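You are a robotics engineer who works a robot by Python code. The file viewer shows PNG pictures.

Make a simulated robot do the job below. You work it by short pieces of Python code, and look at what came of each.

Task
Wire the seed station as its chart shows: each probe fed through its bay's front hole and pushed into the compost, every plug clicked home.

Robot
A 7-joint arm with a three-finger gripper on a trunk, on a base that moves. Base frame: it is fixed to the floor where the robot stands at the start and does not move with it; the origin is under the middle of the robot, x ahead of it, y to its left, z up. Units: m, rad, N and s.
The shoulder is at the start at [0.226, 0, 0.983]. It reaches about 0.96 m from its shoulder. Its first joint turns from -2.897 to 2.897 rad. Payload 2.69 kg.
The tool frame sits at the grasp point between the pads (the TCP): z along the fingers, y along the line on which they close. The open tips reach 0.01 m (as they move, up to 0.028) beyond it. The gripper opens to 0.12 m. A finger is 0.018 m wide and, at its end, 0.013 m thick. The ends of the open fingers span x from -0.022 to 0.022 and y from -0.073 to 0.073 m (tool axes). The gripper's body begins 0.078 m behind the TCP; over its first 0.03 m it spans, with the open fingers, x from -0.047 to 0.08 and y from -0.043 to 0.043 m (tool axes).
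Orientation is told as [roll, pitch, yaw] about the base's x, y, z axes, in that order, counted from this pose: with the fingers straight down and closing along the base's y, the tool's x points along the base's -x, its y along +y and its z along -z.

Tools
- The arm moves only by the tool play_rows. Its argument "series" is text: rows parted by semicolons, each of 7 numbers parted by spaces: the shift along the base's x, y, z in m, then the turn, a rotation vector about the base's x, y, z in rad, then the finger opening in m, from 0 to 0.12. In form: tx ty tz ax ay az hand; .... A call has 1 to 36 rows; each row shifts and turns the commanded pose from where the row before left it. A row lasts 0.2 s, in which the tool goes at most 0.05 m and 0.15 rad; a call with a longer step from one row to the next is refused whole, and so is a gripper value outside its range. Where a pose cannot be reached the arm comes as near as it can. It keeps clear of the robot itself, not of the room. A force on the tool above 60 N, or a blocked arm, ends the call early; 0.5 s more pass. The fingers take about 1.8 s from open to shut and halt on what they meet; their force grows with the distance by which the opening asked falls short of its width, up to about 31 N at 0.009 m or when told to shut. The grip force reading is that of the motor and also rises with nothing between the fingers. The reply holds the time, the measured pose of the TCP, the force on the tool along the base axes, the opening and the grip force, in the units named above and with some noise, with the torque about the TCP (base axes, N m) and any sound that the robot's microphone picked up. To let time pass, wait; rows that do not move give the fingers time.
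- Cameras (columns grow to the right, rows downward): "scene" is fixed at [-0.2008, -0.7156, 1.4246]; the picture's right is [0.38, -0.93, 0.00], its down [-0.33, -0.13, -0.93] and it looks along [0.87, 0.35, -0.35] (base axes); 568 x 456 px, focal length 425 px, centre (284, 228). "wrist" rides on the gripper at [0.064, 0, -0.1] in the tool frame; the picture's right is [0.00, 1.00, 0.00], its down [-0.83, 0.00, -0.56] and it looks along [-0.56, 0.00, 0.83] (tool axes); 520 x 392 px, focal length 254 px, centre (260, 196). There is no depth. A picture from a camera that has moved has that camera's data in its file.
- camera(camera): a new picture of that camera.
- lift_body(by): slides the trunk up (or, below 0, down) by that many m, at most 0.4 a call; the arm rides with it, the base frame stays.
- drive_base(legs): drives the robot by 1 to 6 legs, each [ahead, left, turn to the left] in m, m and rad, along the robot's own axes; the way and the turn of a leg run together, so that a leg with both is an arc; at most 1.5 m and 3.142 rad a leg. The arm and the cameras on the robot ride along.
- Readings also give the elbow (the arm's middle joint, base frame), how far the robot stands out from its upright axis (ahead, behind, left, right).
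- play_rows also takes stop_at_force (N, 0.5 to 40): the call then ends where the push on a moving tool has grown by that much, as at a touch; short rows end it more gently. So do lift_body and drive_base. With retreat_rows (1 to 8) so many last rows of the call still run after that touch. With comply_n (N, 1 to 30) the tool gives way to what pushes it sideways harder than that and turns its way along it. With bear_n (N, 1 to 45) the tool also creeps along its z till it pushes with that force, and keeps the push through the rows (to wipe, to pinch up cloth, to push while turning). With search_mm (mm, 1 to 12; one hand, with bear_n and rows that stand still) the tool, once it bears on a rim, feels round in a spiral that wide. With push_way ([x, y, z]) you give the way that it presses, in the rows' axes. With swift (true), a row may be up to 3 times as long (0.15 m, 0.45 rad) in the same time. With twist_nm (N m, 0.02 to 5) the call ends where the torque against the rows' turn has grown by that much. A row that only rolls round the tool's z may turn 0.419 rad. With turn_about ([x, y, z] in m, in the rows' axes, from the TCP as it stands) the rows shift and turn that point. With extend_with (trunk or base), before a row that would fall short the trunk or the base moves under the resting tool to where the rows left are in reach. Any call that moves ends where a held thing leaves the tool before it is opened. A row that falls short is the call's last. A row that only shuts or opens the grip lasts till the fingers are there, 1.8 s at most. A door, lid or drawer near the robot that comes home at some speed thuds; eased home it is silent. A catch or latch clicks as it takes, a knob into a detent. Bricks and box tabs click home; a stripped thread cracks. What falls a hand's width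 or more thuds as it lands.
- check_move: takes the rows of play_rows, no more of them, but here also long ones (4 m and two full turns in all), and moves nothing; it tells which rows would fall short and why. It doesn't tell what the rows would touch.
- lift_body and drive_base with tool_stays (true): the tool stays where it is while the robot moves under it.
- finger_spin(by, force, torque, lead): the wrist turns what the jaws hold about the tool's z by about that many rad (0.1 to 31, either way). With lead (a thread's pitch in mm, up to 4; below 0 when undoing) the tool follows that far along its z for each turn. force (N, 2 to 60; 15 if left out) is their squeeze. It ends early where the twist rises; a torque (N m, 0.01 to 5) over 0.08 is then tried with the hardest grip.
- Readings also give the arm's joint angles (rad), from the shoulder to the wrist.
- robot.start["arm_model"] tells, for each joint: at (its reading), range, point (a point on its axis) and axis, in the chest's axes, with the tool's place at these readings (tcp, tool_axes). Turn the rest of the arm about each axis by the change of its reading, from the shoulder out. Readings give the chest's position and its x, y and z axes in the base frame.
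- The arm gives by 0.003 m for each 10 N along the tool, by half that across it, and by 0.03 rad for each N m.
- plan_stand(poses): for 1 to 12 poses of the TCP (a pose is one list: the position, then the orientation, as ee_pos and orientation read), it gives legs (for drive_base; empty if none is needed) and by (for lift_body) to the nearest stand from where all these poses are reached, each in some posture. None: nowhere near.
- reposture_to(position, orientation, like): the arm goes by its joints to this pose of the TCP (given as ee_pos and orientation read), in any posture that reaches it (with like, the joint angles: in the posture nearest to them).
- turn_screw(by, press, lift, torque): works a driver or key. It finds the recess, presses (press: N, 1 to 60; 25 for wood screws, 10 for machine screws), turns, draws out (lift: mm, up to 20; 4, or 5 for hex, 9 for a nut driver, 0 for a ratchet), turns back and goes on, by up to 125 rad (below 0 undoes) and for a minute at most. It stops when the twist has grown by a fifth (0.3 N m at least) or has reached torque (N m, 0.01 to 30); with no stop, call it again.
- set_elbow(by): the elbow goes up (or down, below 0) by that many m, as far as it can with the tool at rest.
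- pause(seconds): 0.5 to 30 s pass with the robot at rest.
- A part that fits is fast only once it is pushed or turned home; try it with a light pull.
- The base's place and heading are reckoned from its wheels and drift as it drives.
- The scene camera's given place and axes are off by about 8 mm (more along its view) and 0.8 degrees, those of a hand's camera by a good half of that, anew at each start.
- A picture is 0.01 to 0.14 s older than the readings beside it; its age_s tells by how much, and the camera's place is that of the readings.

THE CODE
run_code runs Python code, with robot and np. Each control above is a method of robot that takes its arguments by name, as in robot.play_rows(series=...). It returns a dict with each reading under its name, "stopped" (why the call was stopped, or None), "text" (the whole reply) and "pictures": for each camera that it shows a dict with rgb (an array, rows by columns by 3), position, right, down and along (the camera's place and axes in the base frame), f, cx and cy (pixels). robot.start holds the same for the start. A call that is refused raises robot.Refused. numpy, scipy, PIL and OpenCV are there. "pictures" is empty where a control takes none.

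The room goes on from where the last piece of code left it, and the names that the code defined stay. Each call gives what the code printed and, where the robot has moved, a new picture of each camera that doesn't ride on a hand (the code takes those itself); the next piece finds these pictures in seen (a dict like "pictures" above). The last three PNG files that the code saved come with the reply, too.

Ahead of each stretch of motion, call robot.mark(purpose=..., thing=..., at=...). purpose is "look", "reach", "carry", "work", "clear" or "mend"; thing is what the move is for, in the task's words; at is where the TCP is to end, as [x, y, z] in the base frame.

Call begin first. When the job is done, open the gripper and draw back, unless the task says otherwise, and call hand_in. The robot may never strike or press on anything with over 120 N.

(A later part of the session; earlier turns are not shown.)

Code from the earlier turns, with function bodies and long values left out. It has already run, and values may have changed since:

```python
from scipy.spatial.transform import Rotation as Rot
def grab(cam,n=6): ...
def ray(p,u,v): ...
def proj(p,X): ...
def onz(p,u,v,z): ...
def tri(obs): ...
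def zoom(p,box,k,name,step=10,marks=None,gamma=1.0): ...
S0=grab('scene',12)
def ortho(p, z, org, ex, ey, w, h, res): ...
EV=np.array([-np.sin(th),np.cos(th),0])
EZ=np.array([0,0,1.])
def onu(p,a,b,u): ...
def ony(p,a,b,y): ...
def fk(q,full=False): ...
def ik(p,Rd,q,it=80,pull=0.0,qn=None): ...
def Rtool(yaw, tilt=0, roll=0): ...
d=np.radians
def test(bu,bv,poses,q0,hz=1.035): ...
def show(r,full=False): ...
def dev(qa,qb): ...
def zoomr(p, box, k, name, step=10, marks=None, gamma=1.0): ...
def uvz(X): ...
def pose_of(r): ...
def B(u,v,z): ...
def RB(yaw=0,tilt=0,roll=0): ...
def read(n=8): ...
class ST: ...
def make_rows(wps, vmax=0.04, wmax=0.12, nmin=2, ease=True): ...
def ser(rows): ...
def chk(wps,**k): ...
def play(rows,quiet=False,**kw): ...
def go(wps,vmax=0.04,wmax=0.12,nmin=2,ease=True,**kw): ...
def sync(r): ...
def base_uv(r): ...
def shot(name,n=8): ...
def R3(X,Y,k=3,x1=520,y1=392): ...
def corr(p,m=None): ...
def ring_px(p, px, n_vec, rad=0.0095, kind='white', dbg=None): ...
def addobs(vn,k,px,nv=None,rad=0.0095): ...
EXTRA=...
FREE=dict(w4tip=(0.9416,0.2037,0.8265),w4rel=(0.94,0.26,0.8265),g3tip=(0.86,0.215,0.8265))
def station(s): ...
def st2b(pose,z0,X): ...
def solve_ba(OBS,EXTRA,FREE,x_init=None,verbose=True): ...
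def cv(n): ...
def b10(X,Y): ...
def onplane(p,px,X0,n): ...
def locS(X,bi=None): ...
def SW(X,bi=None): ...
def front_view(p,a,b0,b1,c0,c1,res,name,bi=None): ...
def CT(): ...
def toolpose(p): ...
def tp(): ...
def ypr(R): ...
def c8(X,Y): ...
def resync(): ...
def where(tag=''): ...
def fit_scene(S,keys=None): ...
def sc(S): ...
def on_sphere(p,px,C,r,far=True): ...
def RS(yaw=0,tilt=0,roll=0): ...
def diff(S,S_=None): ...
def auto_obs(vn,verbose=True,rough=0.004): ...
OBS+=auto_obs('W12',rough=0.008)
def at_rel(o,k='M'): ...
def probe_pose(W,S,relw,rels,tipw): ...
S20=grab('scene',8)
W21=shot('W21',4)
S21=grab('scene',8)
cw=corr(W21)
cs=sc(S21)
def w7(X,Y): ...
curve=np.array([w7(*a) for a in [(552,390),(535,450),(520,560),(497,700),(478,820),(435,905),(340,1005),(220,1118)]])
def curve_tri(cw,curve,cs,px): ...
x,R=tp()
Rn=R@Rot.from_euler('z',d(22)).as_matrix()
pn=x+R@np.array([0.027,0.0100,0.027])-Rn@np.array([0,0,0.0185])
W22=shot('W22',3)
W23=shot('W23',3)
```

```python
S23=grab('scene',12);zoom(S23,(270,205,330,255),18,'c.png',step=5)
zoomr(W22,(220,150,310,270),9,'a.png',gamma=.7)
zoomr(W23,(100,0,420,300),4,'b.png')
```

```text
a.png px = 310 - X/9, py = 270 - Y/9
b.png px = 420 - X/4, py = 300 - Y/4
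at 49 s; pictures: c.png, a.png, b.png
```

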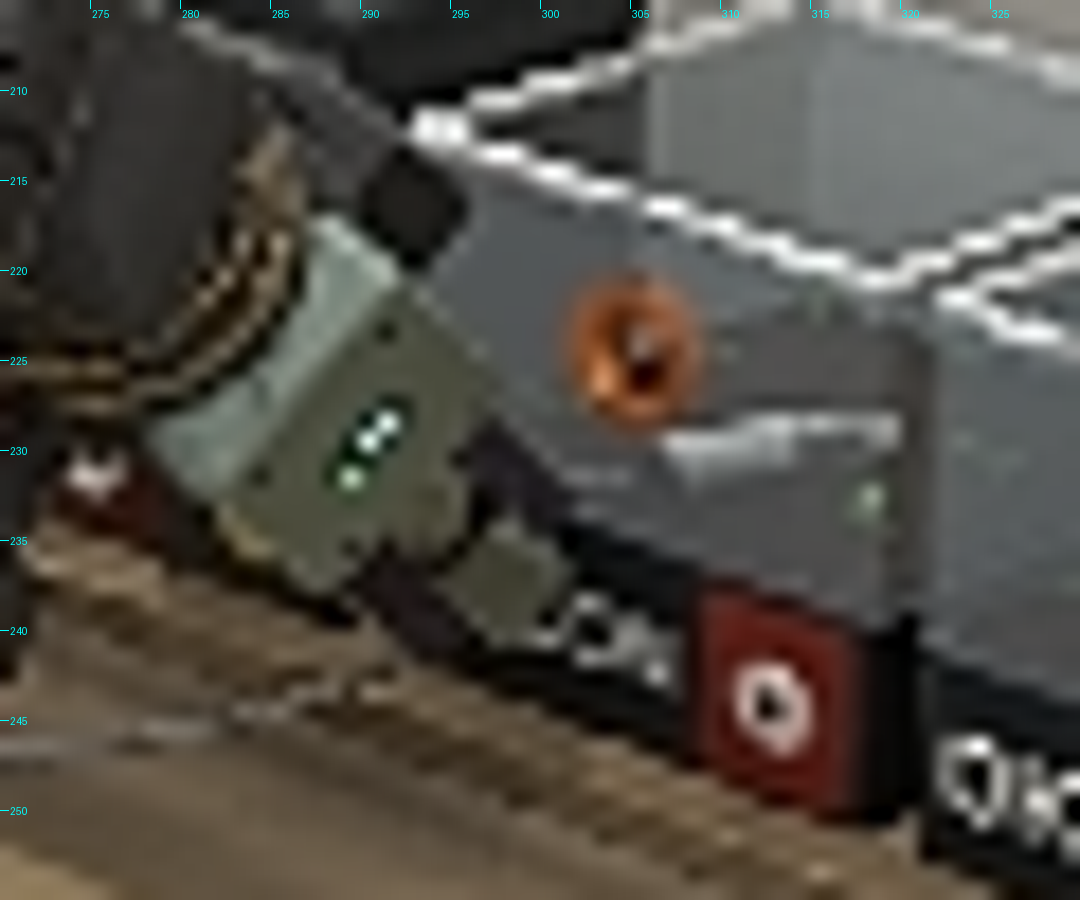

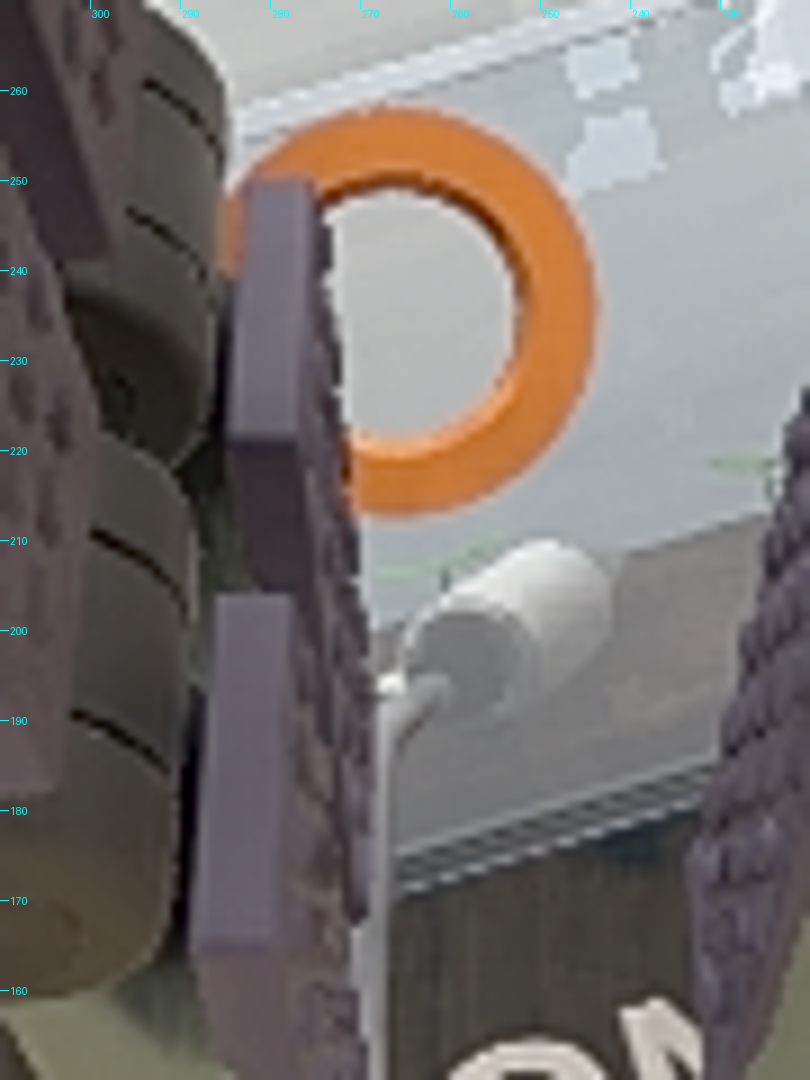

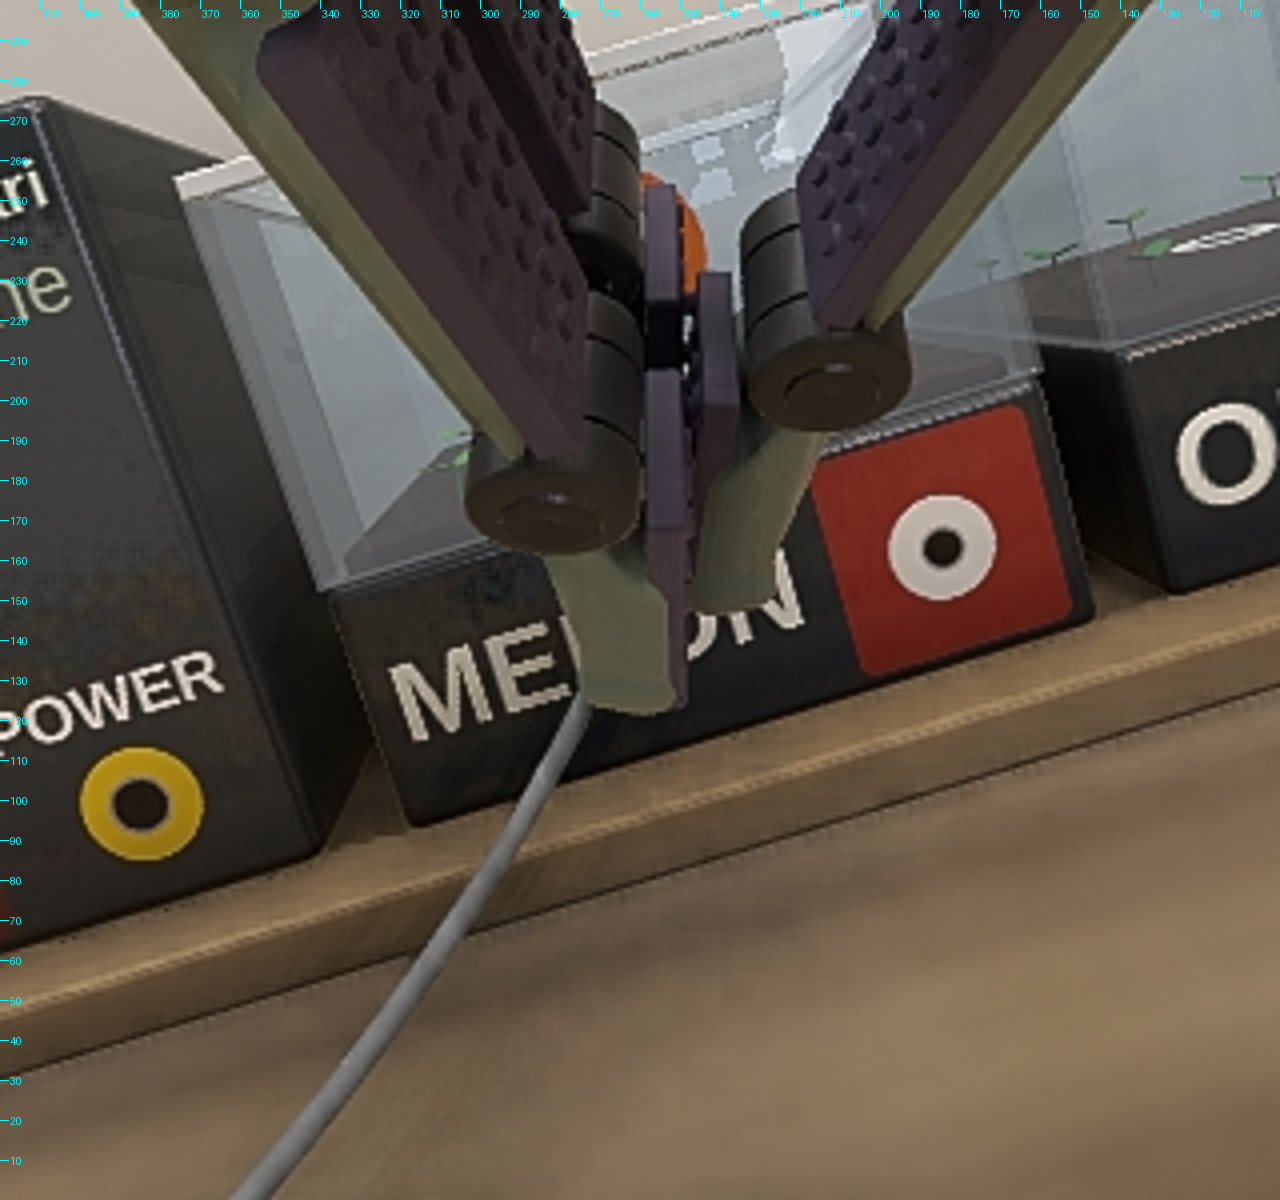

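```python
resync();x,R=tp()
robot.mark(purpose='reach',thing='MELON probe, inside the bay',at=SW((0.036,-0.15,0.055)).tolist())
wp_=[(x-0.025*R[:,2]+0.01*EZ,R,0.01),(SW((-0.05,-0.151,0.11)),RS(-5,28,6),0.022),(SW((0.025,-0.151,0.145)),RS(0,8),0.028)]
chk(wp_)
r=go(wp_,vmax=0.03)
x,R=where()
W24=shot('W24',6);zoomr(W24,(150,0,370,240),5,'a.png')
S24=grab('scene',12);zoom(S24,(270,205,330,255),18,'c.png',step=5)
```

```text
every row is in reach
t 51.7 pos [1.144, -0.2743, 0.9787] ori [-0.001, -0.139, -0.406] F [-0.2, -0.8, -1.1] w 0.0312 gf 0.1 stop None
    ["joints allow a turn about the tool's z of: [3.665, -2.269]"]
   uvz [1.1602 0.1945 0.9787] err mm [-0.4  1.3  1.1] deg 0.43 q [-0.576, 1.752, 1.326, 1.25, -1.581, -1.749, -0.681] elb [0.84 0.39 1.11]
 true uvz [1.1613 0.1946 0.9777] ypr [ 0.1   7.93 -0.07] vs cmd mm [0.7 1.4 0.1]
a.png px = 370 - X/5, py = 240 - Y/5
at 52 s; pictures: scene, a.png, c.png
```

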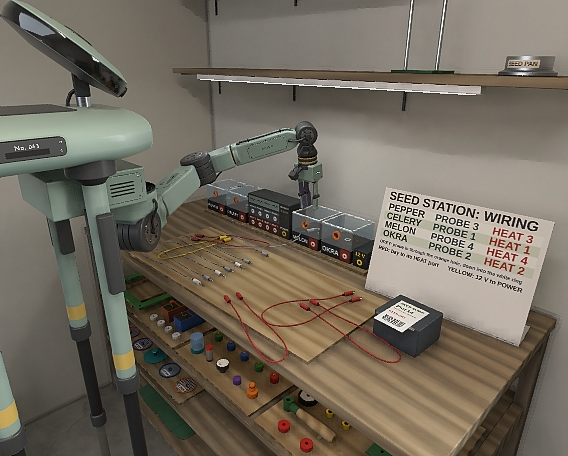

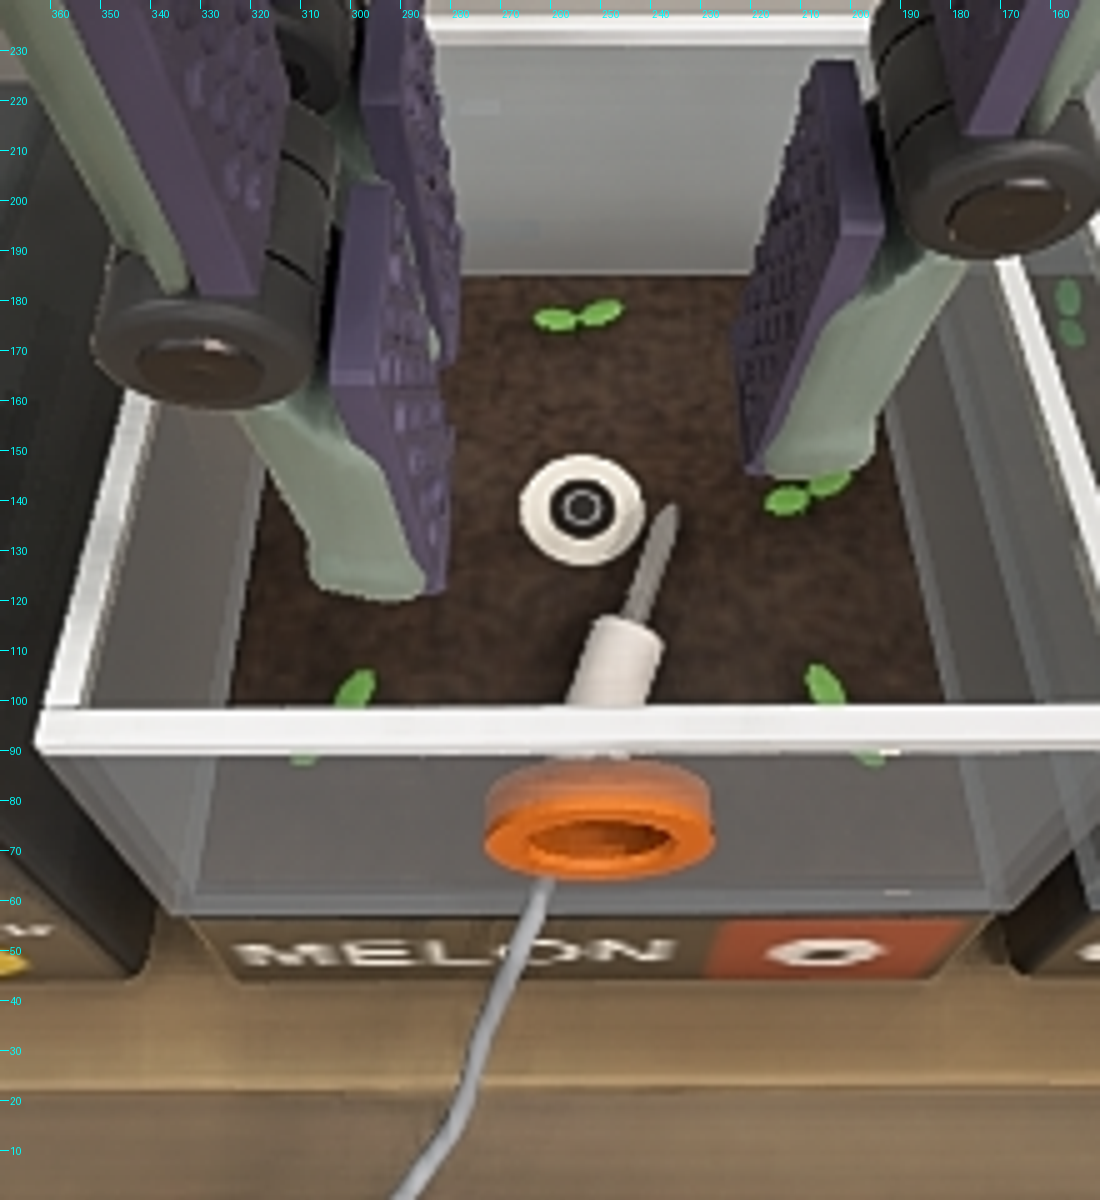

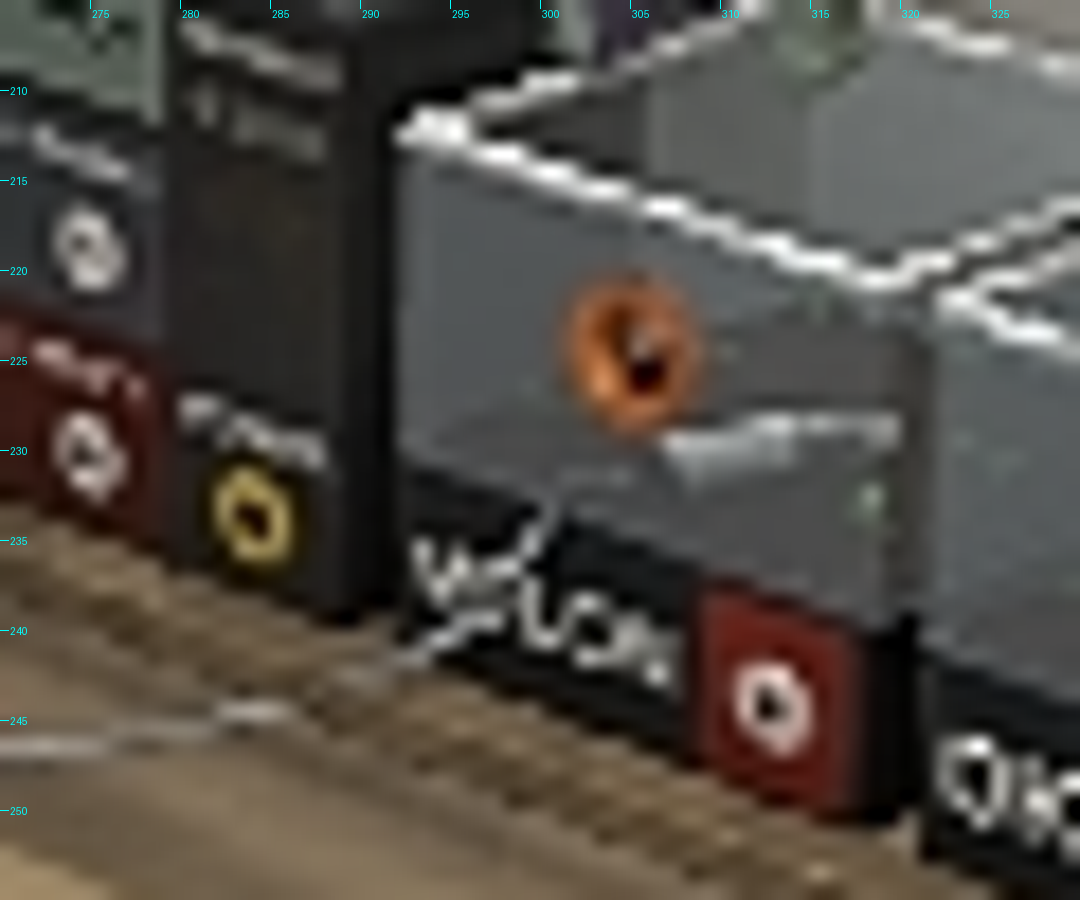

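```python
OBS+=auto_obs('W24');OBS+=auto_obs('W21');OBS+=auto_obs('W22')
P=solve_ba(OBS,EXTRA,FREE);ST.mount=P['m'].copy();ST.P=P;ST.sm=fit_scene(S0)
HOLE={k:np.array([-0.001,station(ST.P['s'])['r'+k][1],0.0643]) for k in 'MOCP'}
cw=cv('W24')
def onc(p,px,c): return locS(onz(p,*px,ST.P['z0']+c))
def w5(X,Y): return (370-X/5,240-Y/5)
for c in (0.035,0.037):
    print(c,[onc(cw,w5(*a),c) for a in [(673,505),(596,618),(663,645),(566,703),(646,703),(545,885)]])
print('tri tip',locS(tri([(cw,*w5(673,505)),(sc(S24),318.5,228.6)])[0]),'tri front',locS(tri([(cw,*w5(629,632)),(sc(S24),313.3,229.4)])[0]))
print('inner rim',onc(cw,w5(600,706),0.0965),'outer',onc(cw,w5(600,738),0.0965),'back',onc(cw,w5(600,32),0.0965),onc(cw,w5(600,17),0.0965),'soil back',onc(cw,w5(600,275),0.029))
zoomr(W24,(225,100,280,160),16,'a.png',step=5)
```

```text
W24 [('rM', [1.5, 0.2]), ('rO', [1.8, 0.4])]
W21 [('h4', [0.5, -0.4]), ('p4', [0.5, -0.4]), ('h3', [0.5, -0.5]), ('p3', [0.6, -0.4]), ('pw', [0.6, -0.3]), ('sM', [0.8, -0.1])]
W22 [('h4', [1.0, -0.4]), ('p4', [1.3, -0.2]), ('pw', [0.9, -0.2]), ('sM', [0.2, 0.2])]
cost 31.232401538583876 168
m [ 0.0052  0.0013 -0.001  -0.0103 -0.0005  0.0025] 
   sd [0.0003 0.0005 0.0005 0.0011 0.0017 0.0009]
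s [ 0.042   0.0459 -0.049  -0.191  -0.329   0.1931  0.3311 -0.      0.0022 -0.0001 -0.388   0.0003  0.0661  0.0393  0.0303] 
   sd [0.0001 0.0001 0.0001 0.0004 0.0007 0.0012 0.0013 0.0004 0.0002 0.0006 0.0009 0.0006 0.0005 0.0003 0.0005]
z0 0.8322792987381362 
   sd 0.0004768575870500072
f [ 0.0088  0.0086  0.0079 -0.0382  0.0603  0.0621  0.013 ] 
   sd [0.0002 0.0002 0.0008 0.0007 0.0004 0.0004 0.0002]
bp {0: array([1.1354, 0.349 , 0.0019]), 1: array([1.1335, 0.3419, 0.0019]), 2: array([1.1351, 0.3445, 0.0035])} 
   sd {0: array([0.0012, 0.001 , 0.003 ]), 1: array([0.0005, 0.0006, 0.002 ]), 2: array([0.0003, 0.0003, 0.0017])}
fr {'w4tip': array([0.9472, 0.2001, 0.8164]), 'w4rel': array([0.9459, 0.2598, 0.8172]), 'g3tip': array([0.9092, 0.2118, 0.8162])} 
   sd {'w4tip': array([0.0005, 0.0015, 0.0024]), 'w4rel': array([0.0005, 0.0009, 0.0022]), 'g3tip': array([0.0006, 0.0015, 0.0026])}
[('s', 1, array([0.18, 0.65])), ('s', 1, array([-0.78,  1.28])), ('s', -1, array([0.78, 0.47])), ('r', 1, array([ 0.48, -0.58])), ('f', -1, array([ 0.03, -0.73])), ('r', -1, array([-0.66, -0.4 ])), ('f', -1, array([-0.63, -0.89]))]
scene mount [ 0.0038  0.0011  0.0017 -0.0072  0.0044 -0.0084] rms px 0.07966338404143275
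0.035 [array([ 0.064 , -0.1677,  0.035 ]), array([ 0.0428, -0.1533,  0.035 ]), array([ 0.038 , -0.1642,  0.035 ]), array([ 0.0285, -0.1481,  0.035 ]), array([ 0.0284, -0.1609,  0.035 ]), array([ 0.0019, -0.1447,  0.035 ])]
0.037 [array([ 0.0628, -0.1675,  0.037 ]), array([ 0.0418, -0.1532,  0.037 ]), array([ 0.0372, -0.164 ,  0.037 ]), array([ 0.0277, -0.1481,  0.037 ]), array([ 0.0276, -0.1607,  0.037 ]), array([ 0.0013, -0.1447,  0.037 ])]
tri tip [ 0.0603 -0.1661  0.0379] tri front [ 0.0387 -0.1582  0.0375]
inner rim [ 0.0039 -0.1509  0.0965] outer [ 0.0004 -0.1508  0.0965] back [ 0.1208 -0.1546  0.0965] [ 0.125  -0.1547  0.0965] soil back [ 0.1225 -0.1567  0.029 ]
a.png px = 280 - X/16, py = 160 - Y/16
at 52 s; pictures: a.png
```

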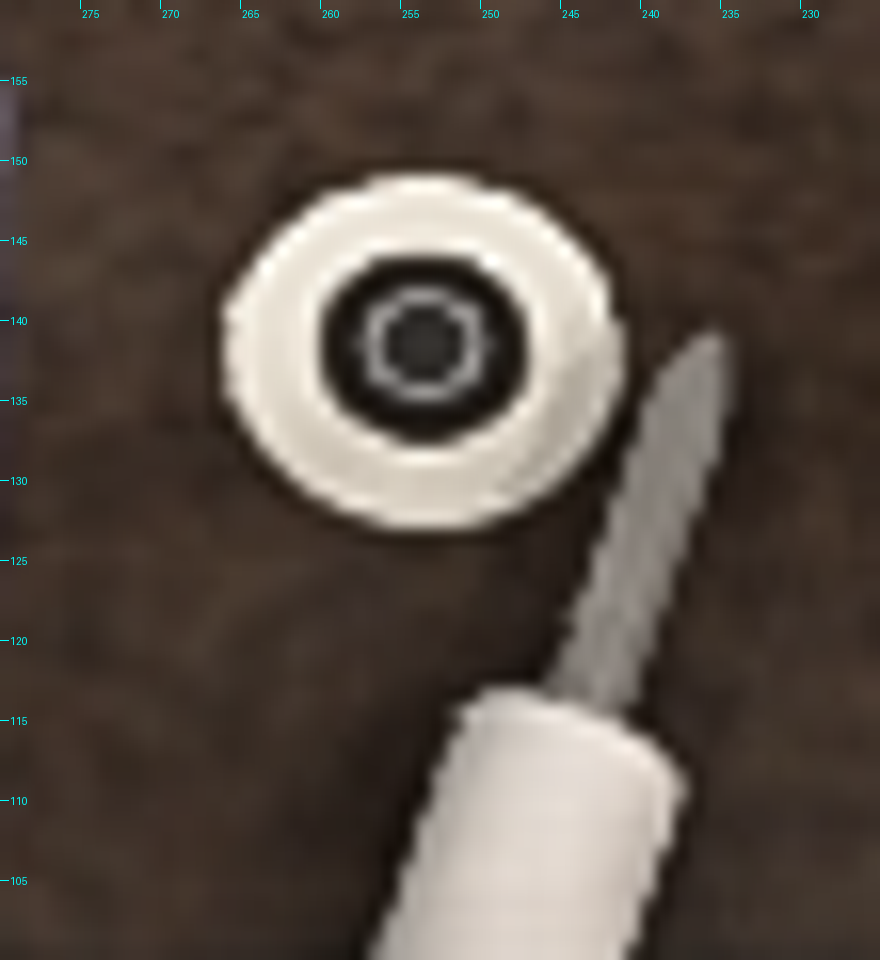

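```python
resync()
Rg=RS(-15,1)
r=go([(SW((0.0305,-0.155,0.118)),Rg,0.024),(SW((0.0305,-0.155,0.066)),Rg,0.024)],vmax=0.02)
x,R=where();print(locS(x))
W25=shot('W25',3);zoomr(W25,(170,80,330,260),5,'a.png')
e=SW((0.0305,-0.155,0.0565))-x
r=play([[*(e/3),0,0,0,0.024]]*3,stop_at_force=3)
x,R=where();print(locS(x))
r=play([[0,0,0,0,0,0,0.0]]*2)
W26=shot('W26',3);zoomr(W26,(170,80,330,260),5,'b.png')
```

```text
t 53.4 pos [1.147, -0.2816, 0.8982] ori [-0.003, -0.023, -0.661] F [0.6, 0.1, 0.4] w 0.0249 gf 0.1 stop None
    ["joints allow a turn about the tool's z of: [3.316, -2.618]"]
   uvz [1.1658 0.189  0.8982] err mm [-0.3 -0.6 -0.1] deg 0.37 q [-0.522, 1.644, 1.396, 1.168, -1.562, -1.738, -0.387] elb [0.86 0.37 1.07]
 true uvz [1.1654 0.1877 0.8974] ypr [-14.68   1.28  -0.05] vs cmd mm [-0.8 -1.9 -0.9]
[ 0.0297 -0.1569  0.0651]
a.png px = 330 - X/5, py = 260 - Y/5
t 54.8 pos [1.1481, -0.2801, 0.8909] ori [-0.001, -0.025, -0.663] F [0.3, 1.1, 0.6] w 0.0249 gf 0.0 stop stopped in row 3: the force on the tool changed by as much as was asked; the commanded pose now lies on the row's line, as far along as the tool got
    ["joints allow a turn about the tool's z of: [3.316, -2.618]", "stopped in row 3: the force on the tool changed by as much as was asked; the commanded pose now lies on the row's line, as far along as the tool got"]
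   uvz [1.1663 0.1908 0.8909] err mm [0. 0. 0.] deg 0.0 q [-0.522, 1.634, 1.4, 1.169, -1.553, -1.731, -0.384] elb [0.86 0.37 1.06]
 true uvz [1.1676 0.1904 0.8906] ypr [-14.78   1.22  -0.02] vs cmd mm [ 1.4 -0.3 -0.3]
[ 0.032  -0.1542  0.0583]
t 56.0 pos [1.1481, -0.2801, 0.8909] ori [-0.001, -0.025, -0.663] F [0.4, 0.5, -0.2] w 0.0113 gf 30.4 stop None
    ['mean force: [0.05, 0.04, -0.12]', "joints allow a turn about the tool's z of: [3.316, -2.618]"]
   uvz [1.1663 0.1908 0.8909] err mm [0. 0. 0.] deg 0.0 q [-0.522, 1.634, 1.4, 1.169, -1.553, -1.731, -0.384] elb [0.86 0.37 1.06]
b.png px = 330 - X/5, py = 260 - Y/5
at 56 s; pictures: scene, a.png, b.png
```

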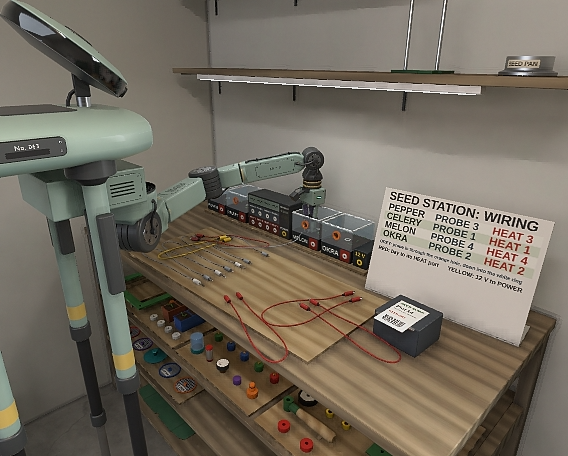

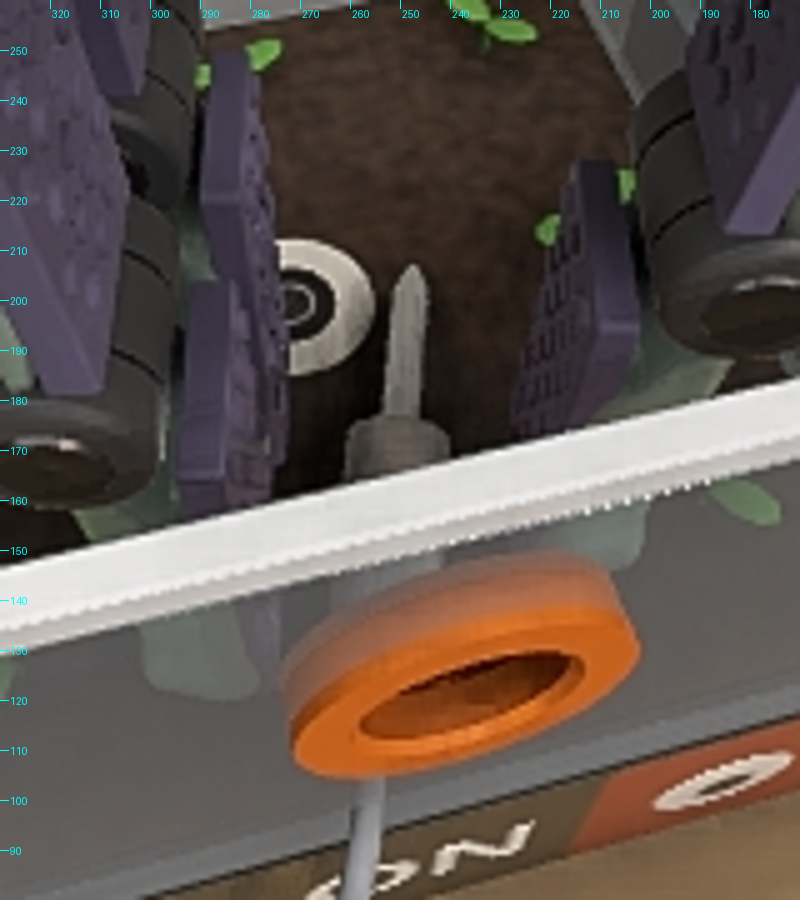

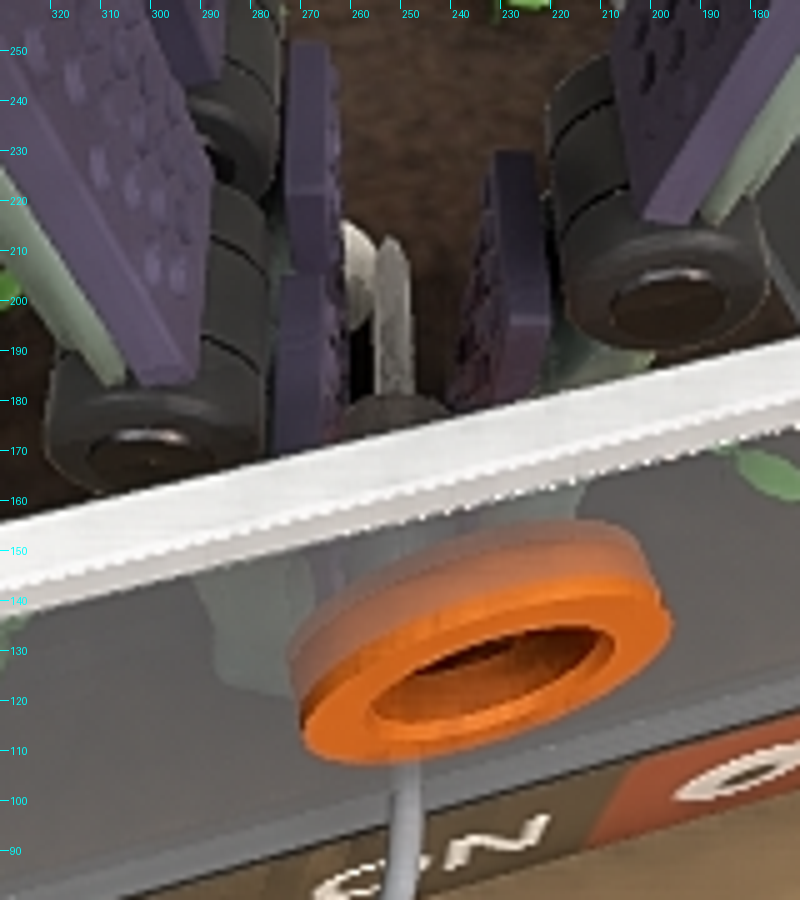

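```python
robot.mark(purpose='mend',thing="MELON probe's cable, back into the hole",at=SW((0.034,-0.152,0.088)).tolist())
resync()
r=go([(SW((0.0325,-0.153,0.075)),RS(-6,1),0),(SW((0.033,-0.152,0.088)),RS(0,1),0)],vmax=0.005,wmax=0.04,stop_at_force=5)
x,R=where();print(locS(x))
W27=shot('W27',4);zoomr(W27,(170,0,330,230),5,'a.png')
S27=grab('scene',12);zoom(S27,(270,205,330,255),18,'c.png',step=5)
```

```text
t 58.3 pos [1.1489, -0.2789, 0.9216] ori [0.003, -0.019, -0.403] F [-0.4, 1.6, -0.6] w 0.0113 gf 31.0 stop None
    ["joints allow a turn about the tool's z of: [3.491, -2.269]"]
   uvz [1.1665 0.1922 0.9216] err mm [-2.1 -0.4  1.3] deg 0.35 q [-0.504, 1.669, 1.367, 1.129, -1.562, -1.784, -0.628] elb [0.86 0.37 1.08]
 true uvz [1.1667 0.1905 0.9201] ypr [ 0.21  0.97 -0.04] vs cmd mm [-1.9 -2.1 -0.2]
[ 0.0311 -0.1541  0.0878]
a.png px = 330 - X/5, py = 230 - Y/5
at 58 s; pictures: scene, a.png, c.png
```

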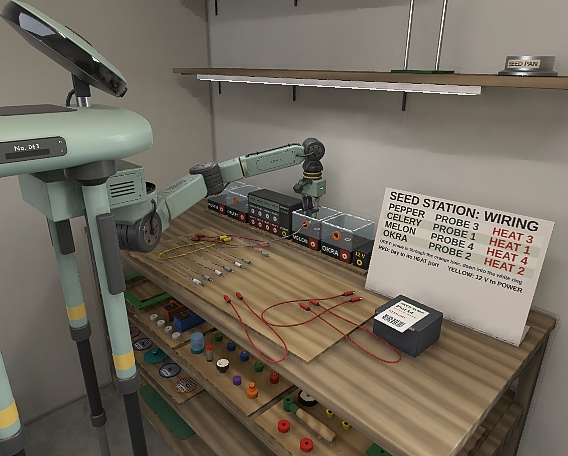

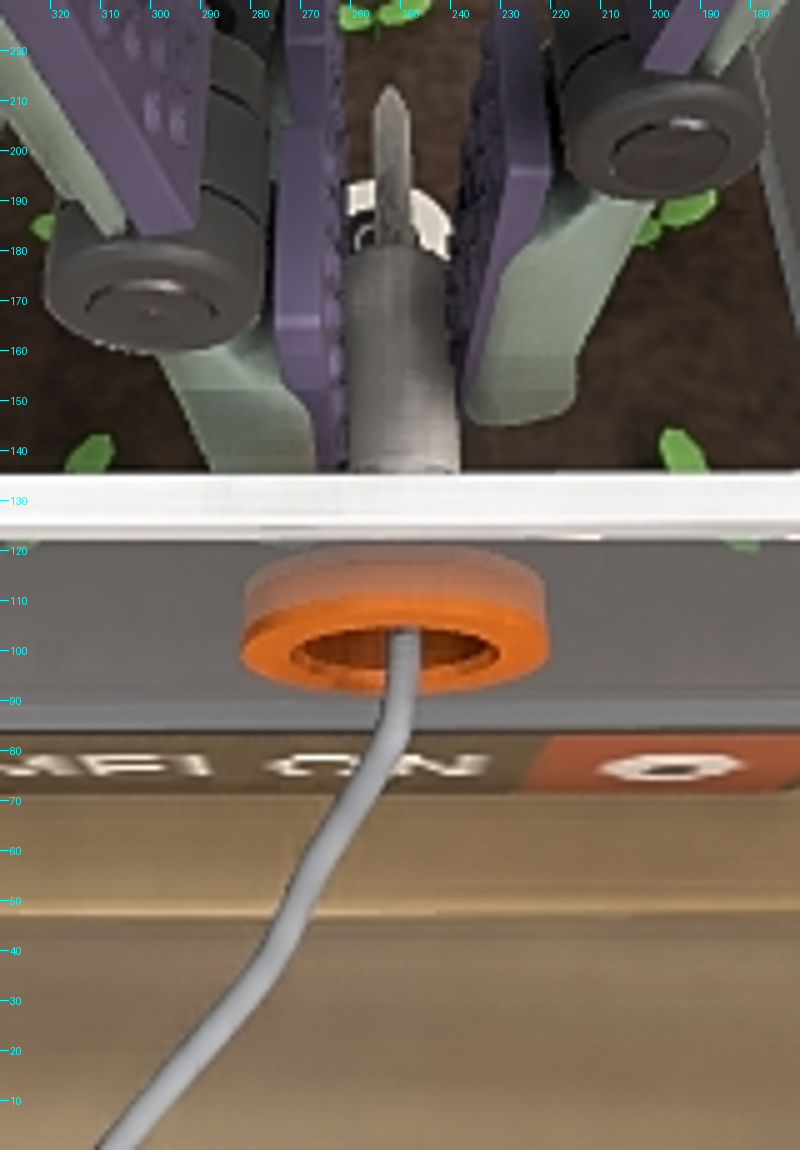

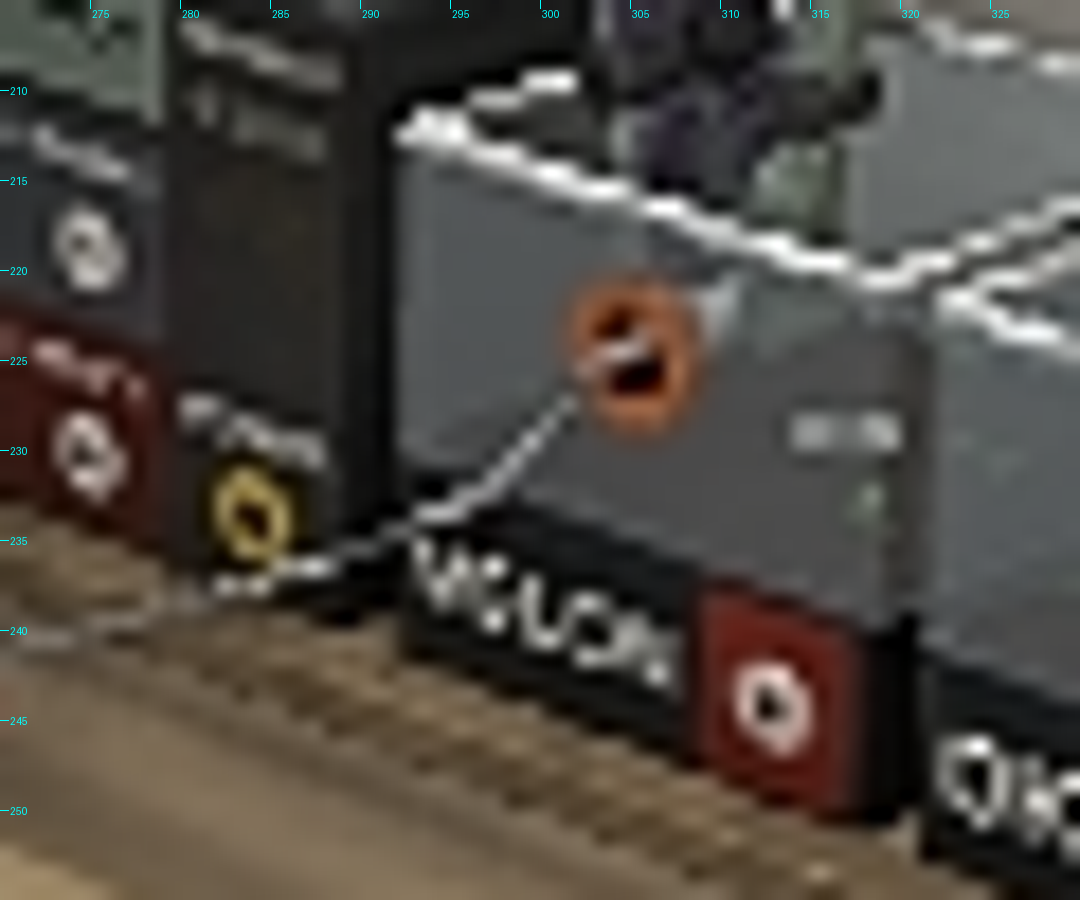

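```python
t=CT()
def w5b(X,Y): return (330-X/5,230-Y/5)
for n,a,z in [('tip',(390,85),.0215),('front top',(397,246),.0155),('rear top',(405,468),.0155)]: print(n,onplane(t,w5b(*a),np.array([0,0,z]),EZ))
robot.mark(purpose='carry',thing='MELON probe, drawing its cable through the hole',at=SW((0.055,-0.155,0.058)).tolist())
resync()
r=go([(SW((0.048,-0.153,0.085)),RS(-5,0),0),(SW((0.056,-0.156,0.066)),RS(-15,0),0)],vmax=0.008,wmax=0.06)
r=play([[0,0,-0.003,0,0,0,0]]*3,stop_at_force=3)
x,R=where();print(locS(x))
W28=shot('W28',4);zoomr(W28,(170,0,330,230),5,'a.png')
S28=grab('scene',12);zoom(S28,(270,205,330,255),18,'c.png',step=5)
```

```text
tip [-0.0335  0.0001  0.0215]
front top [-0.0068  0.0001  0.0155]
rear top [ 0.018  -0.0001  0.0155]
t 60.4 pos [1.1727, -0.2901, 0.8992] ori [0.008, -0.002, -0.665] F [-0.6, -0.2, 0.8] w 0.0113 gf 30.9 stop None
    ["joints allow a turn about the tool's z of: [3.142, -2.618]"]
   uvz [1.1928 0.1912 0.8992] err mm [1.2 2.5 0.9] deg 0.56 q [-0.421, 1.646, 1.386, 0.969, -1.52, -1.765, -0.281] elb [0.87 0.34 1.07]
t 61.8 pos [1.1723, -0.2897, 0.89] ori [0.008, -0.002, -0.665] F [0.4, -0.7, 1.8] w 0.0113 gf 30.6 stop stopped in row 3: the force on the tool changed by as much as was asked; the commanded pose now lies on the row's line, as far along as the tool got
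    ["joints allow a turn about the tool's z of: [3.142, -2.618]", "stopped in row 3: the force on the tool changed by as much as was asked; the commanded pose now lies on the row's line, as far along as the tool got"]
   uvz [1.1923 0.1914 0.89  ] err mm [0. 0. 0.] deg 0.0 q [-0.426, 1.653, 1.421, 0.974, -1.548, -1.742, -0.286] elb [0.87 0.34 1.07]
 true uvz [1.1915 0.19   0.8901] ypr [-14.84   0.06   0.31] vs cmd mm [-0.8 -1.4  0.1]
[ 0.0559 -0.1547  0.0578]
a.png px = 330 - X/5, py = 230 - Y/5
at 62 s; pictures: scene, a.png, c.png
```

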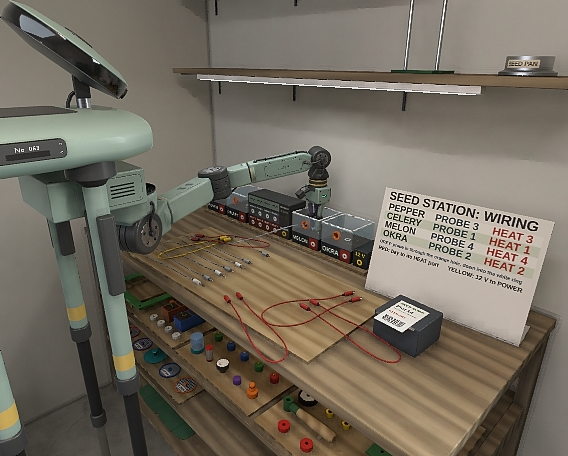

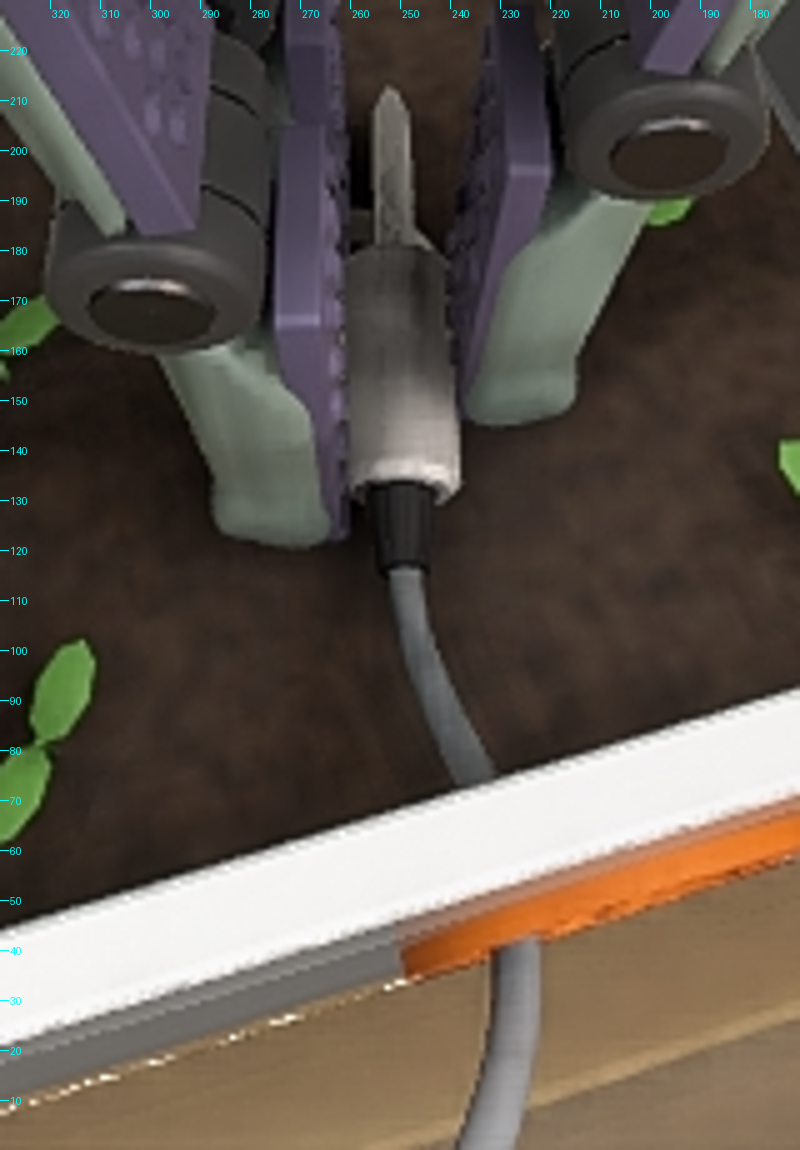

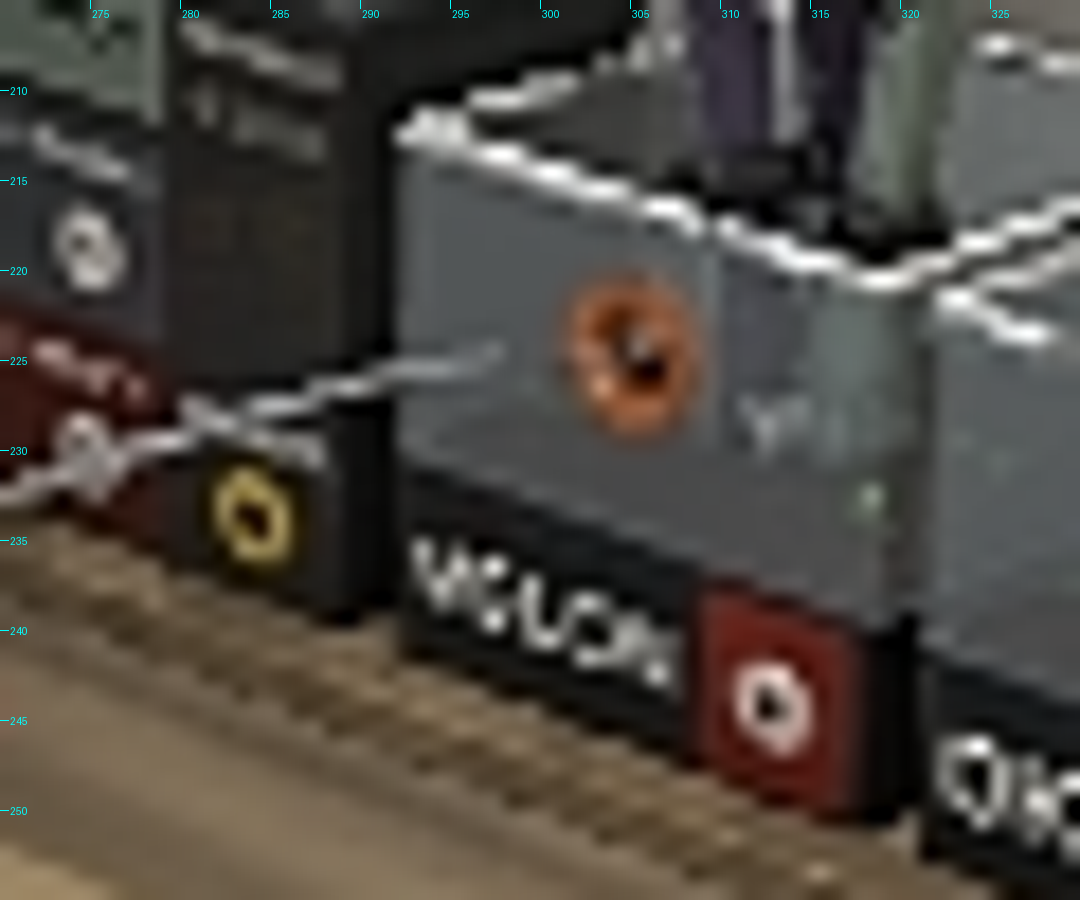

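```python
def circ(k,a,r,n=16): return [SW(HOLE[k]*[0,1,1]+[a,r*np.cos(t),r*np.sin(t)]) for t in np.linspace(0,2*np.pi,n,endpoint=False)]
cw=corr(W28)
zoomr(W28,(160,0,300,130),8,'a.png',marks=[proj(cw,X) for X in circ('M',-0.001,0.009)])
zoom(diff(S28),(280,212,320,238),28,'b.png',step=5)
S28b=grab('scene',6);zoom(S28b,(120,200,330,300),8,'c.png')
print(locS(cw['position']))
```

```text
a.png px = 300 - X/8, py = 130 - Y/8
[-0.0043 -0.1337  0.1594]
at 62 s; pictures: a.png, b.png, c.png
```

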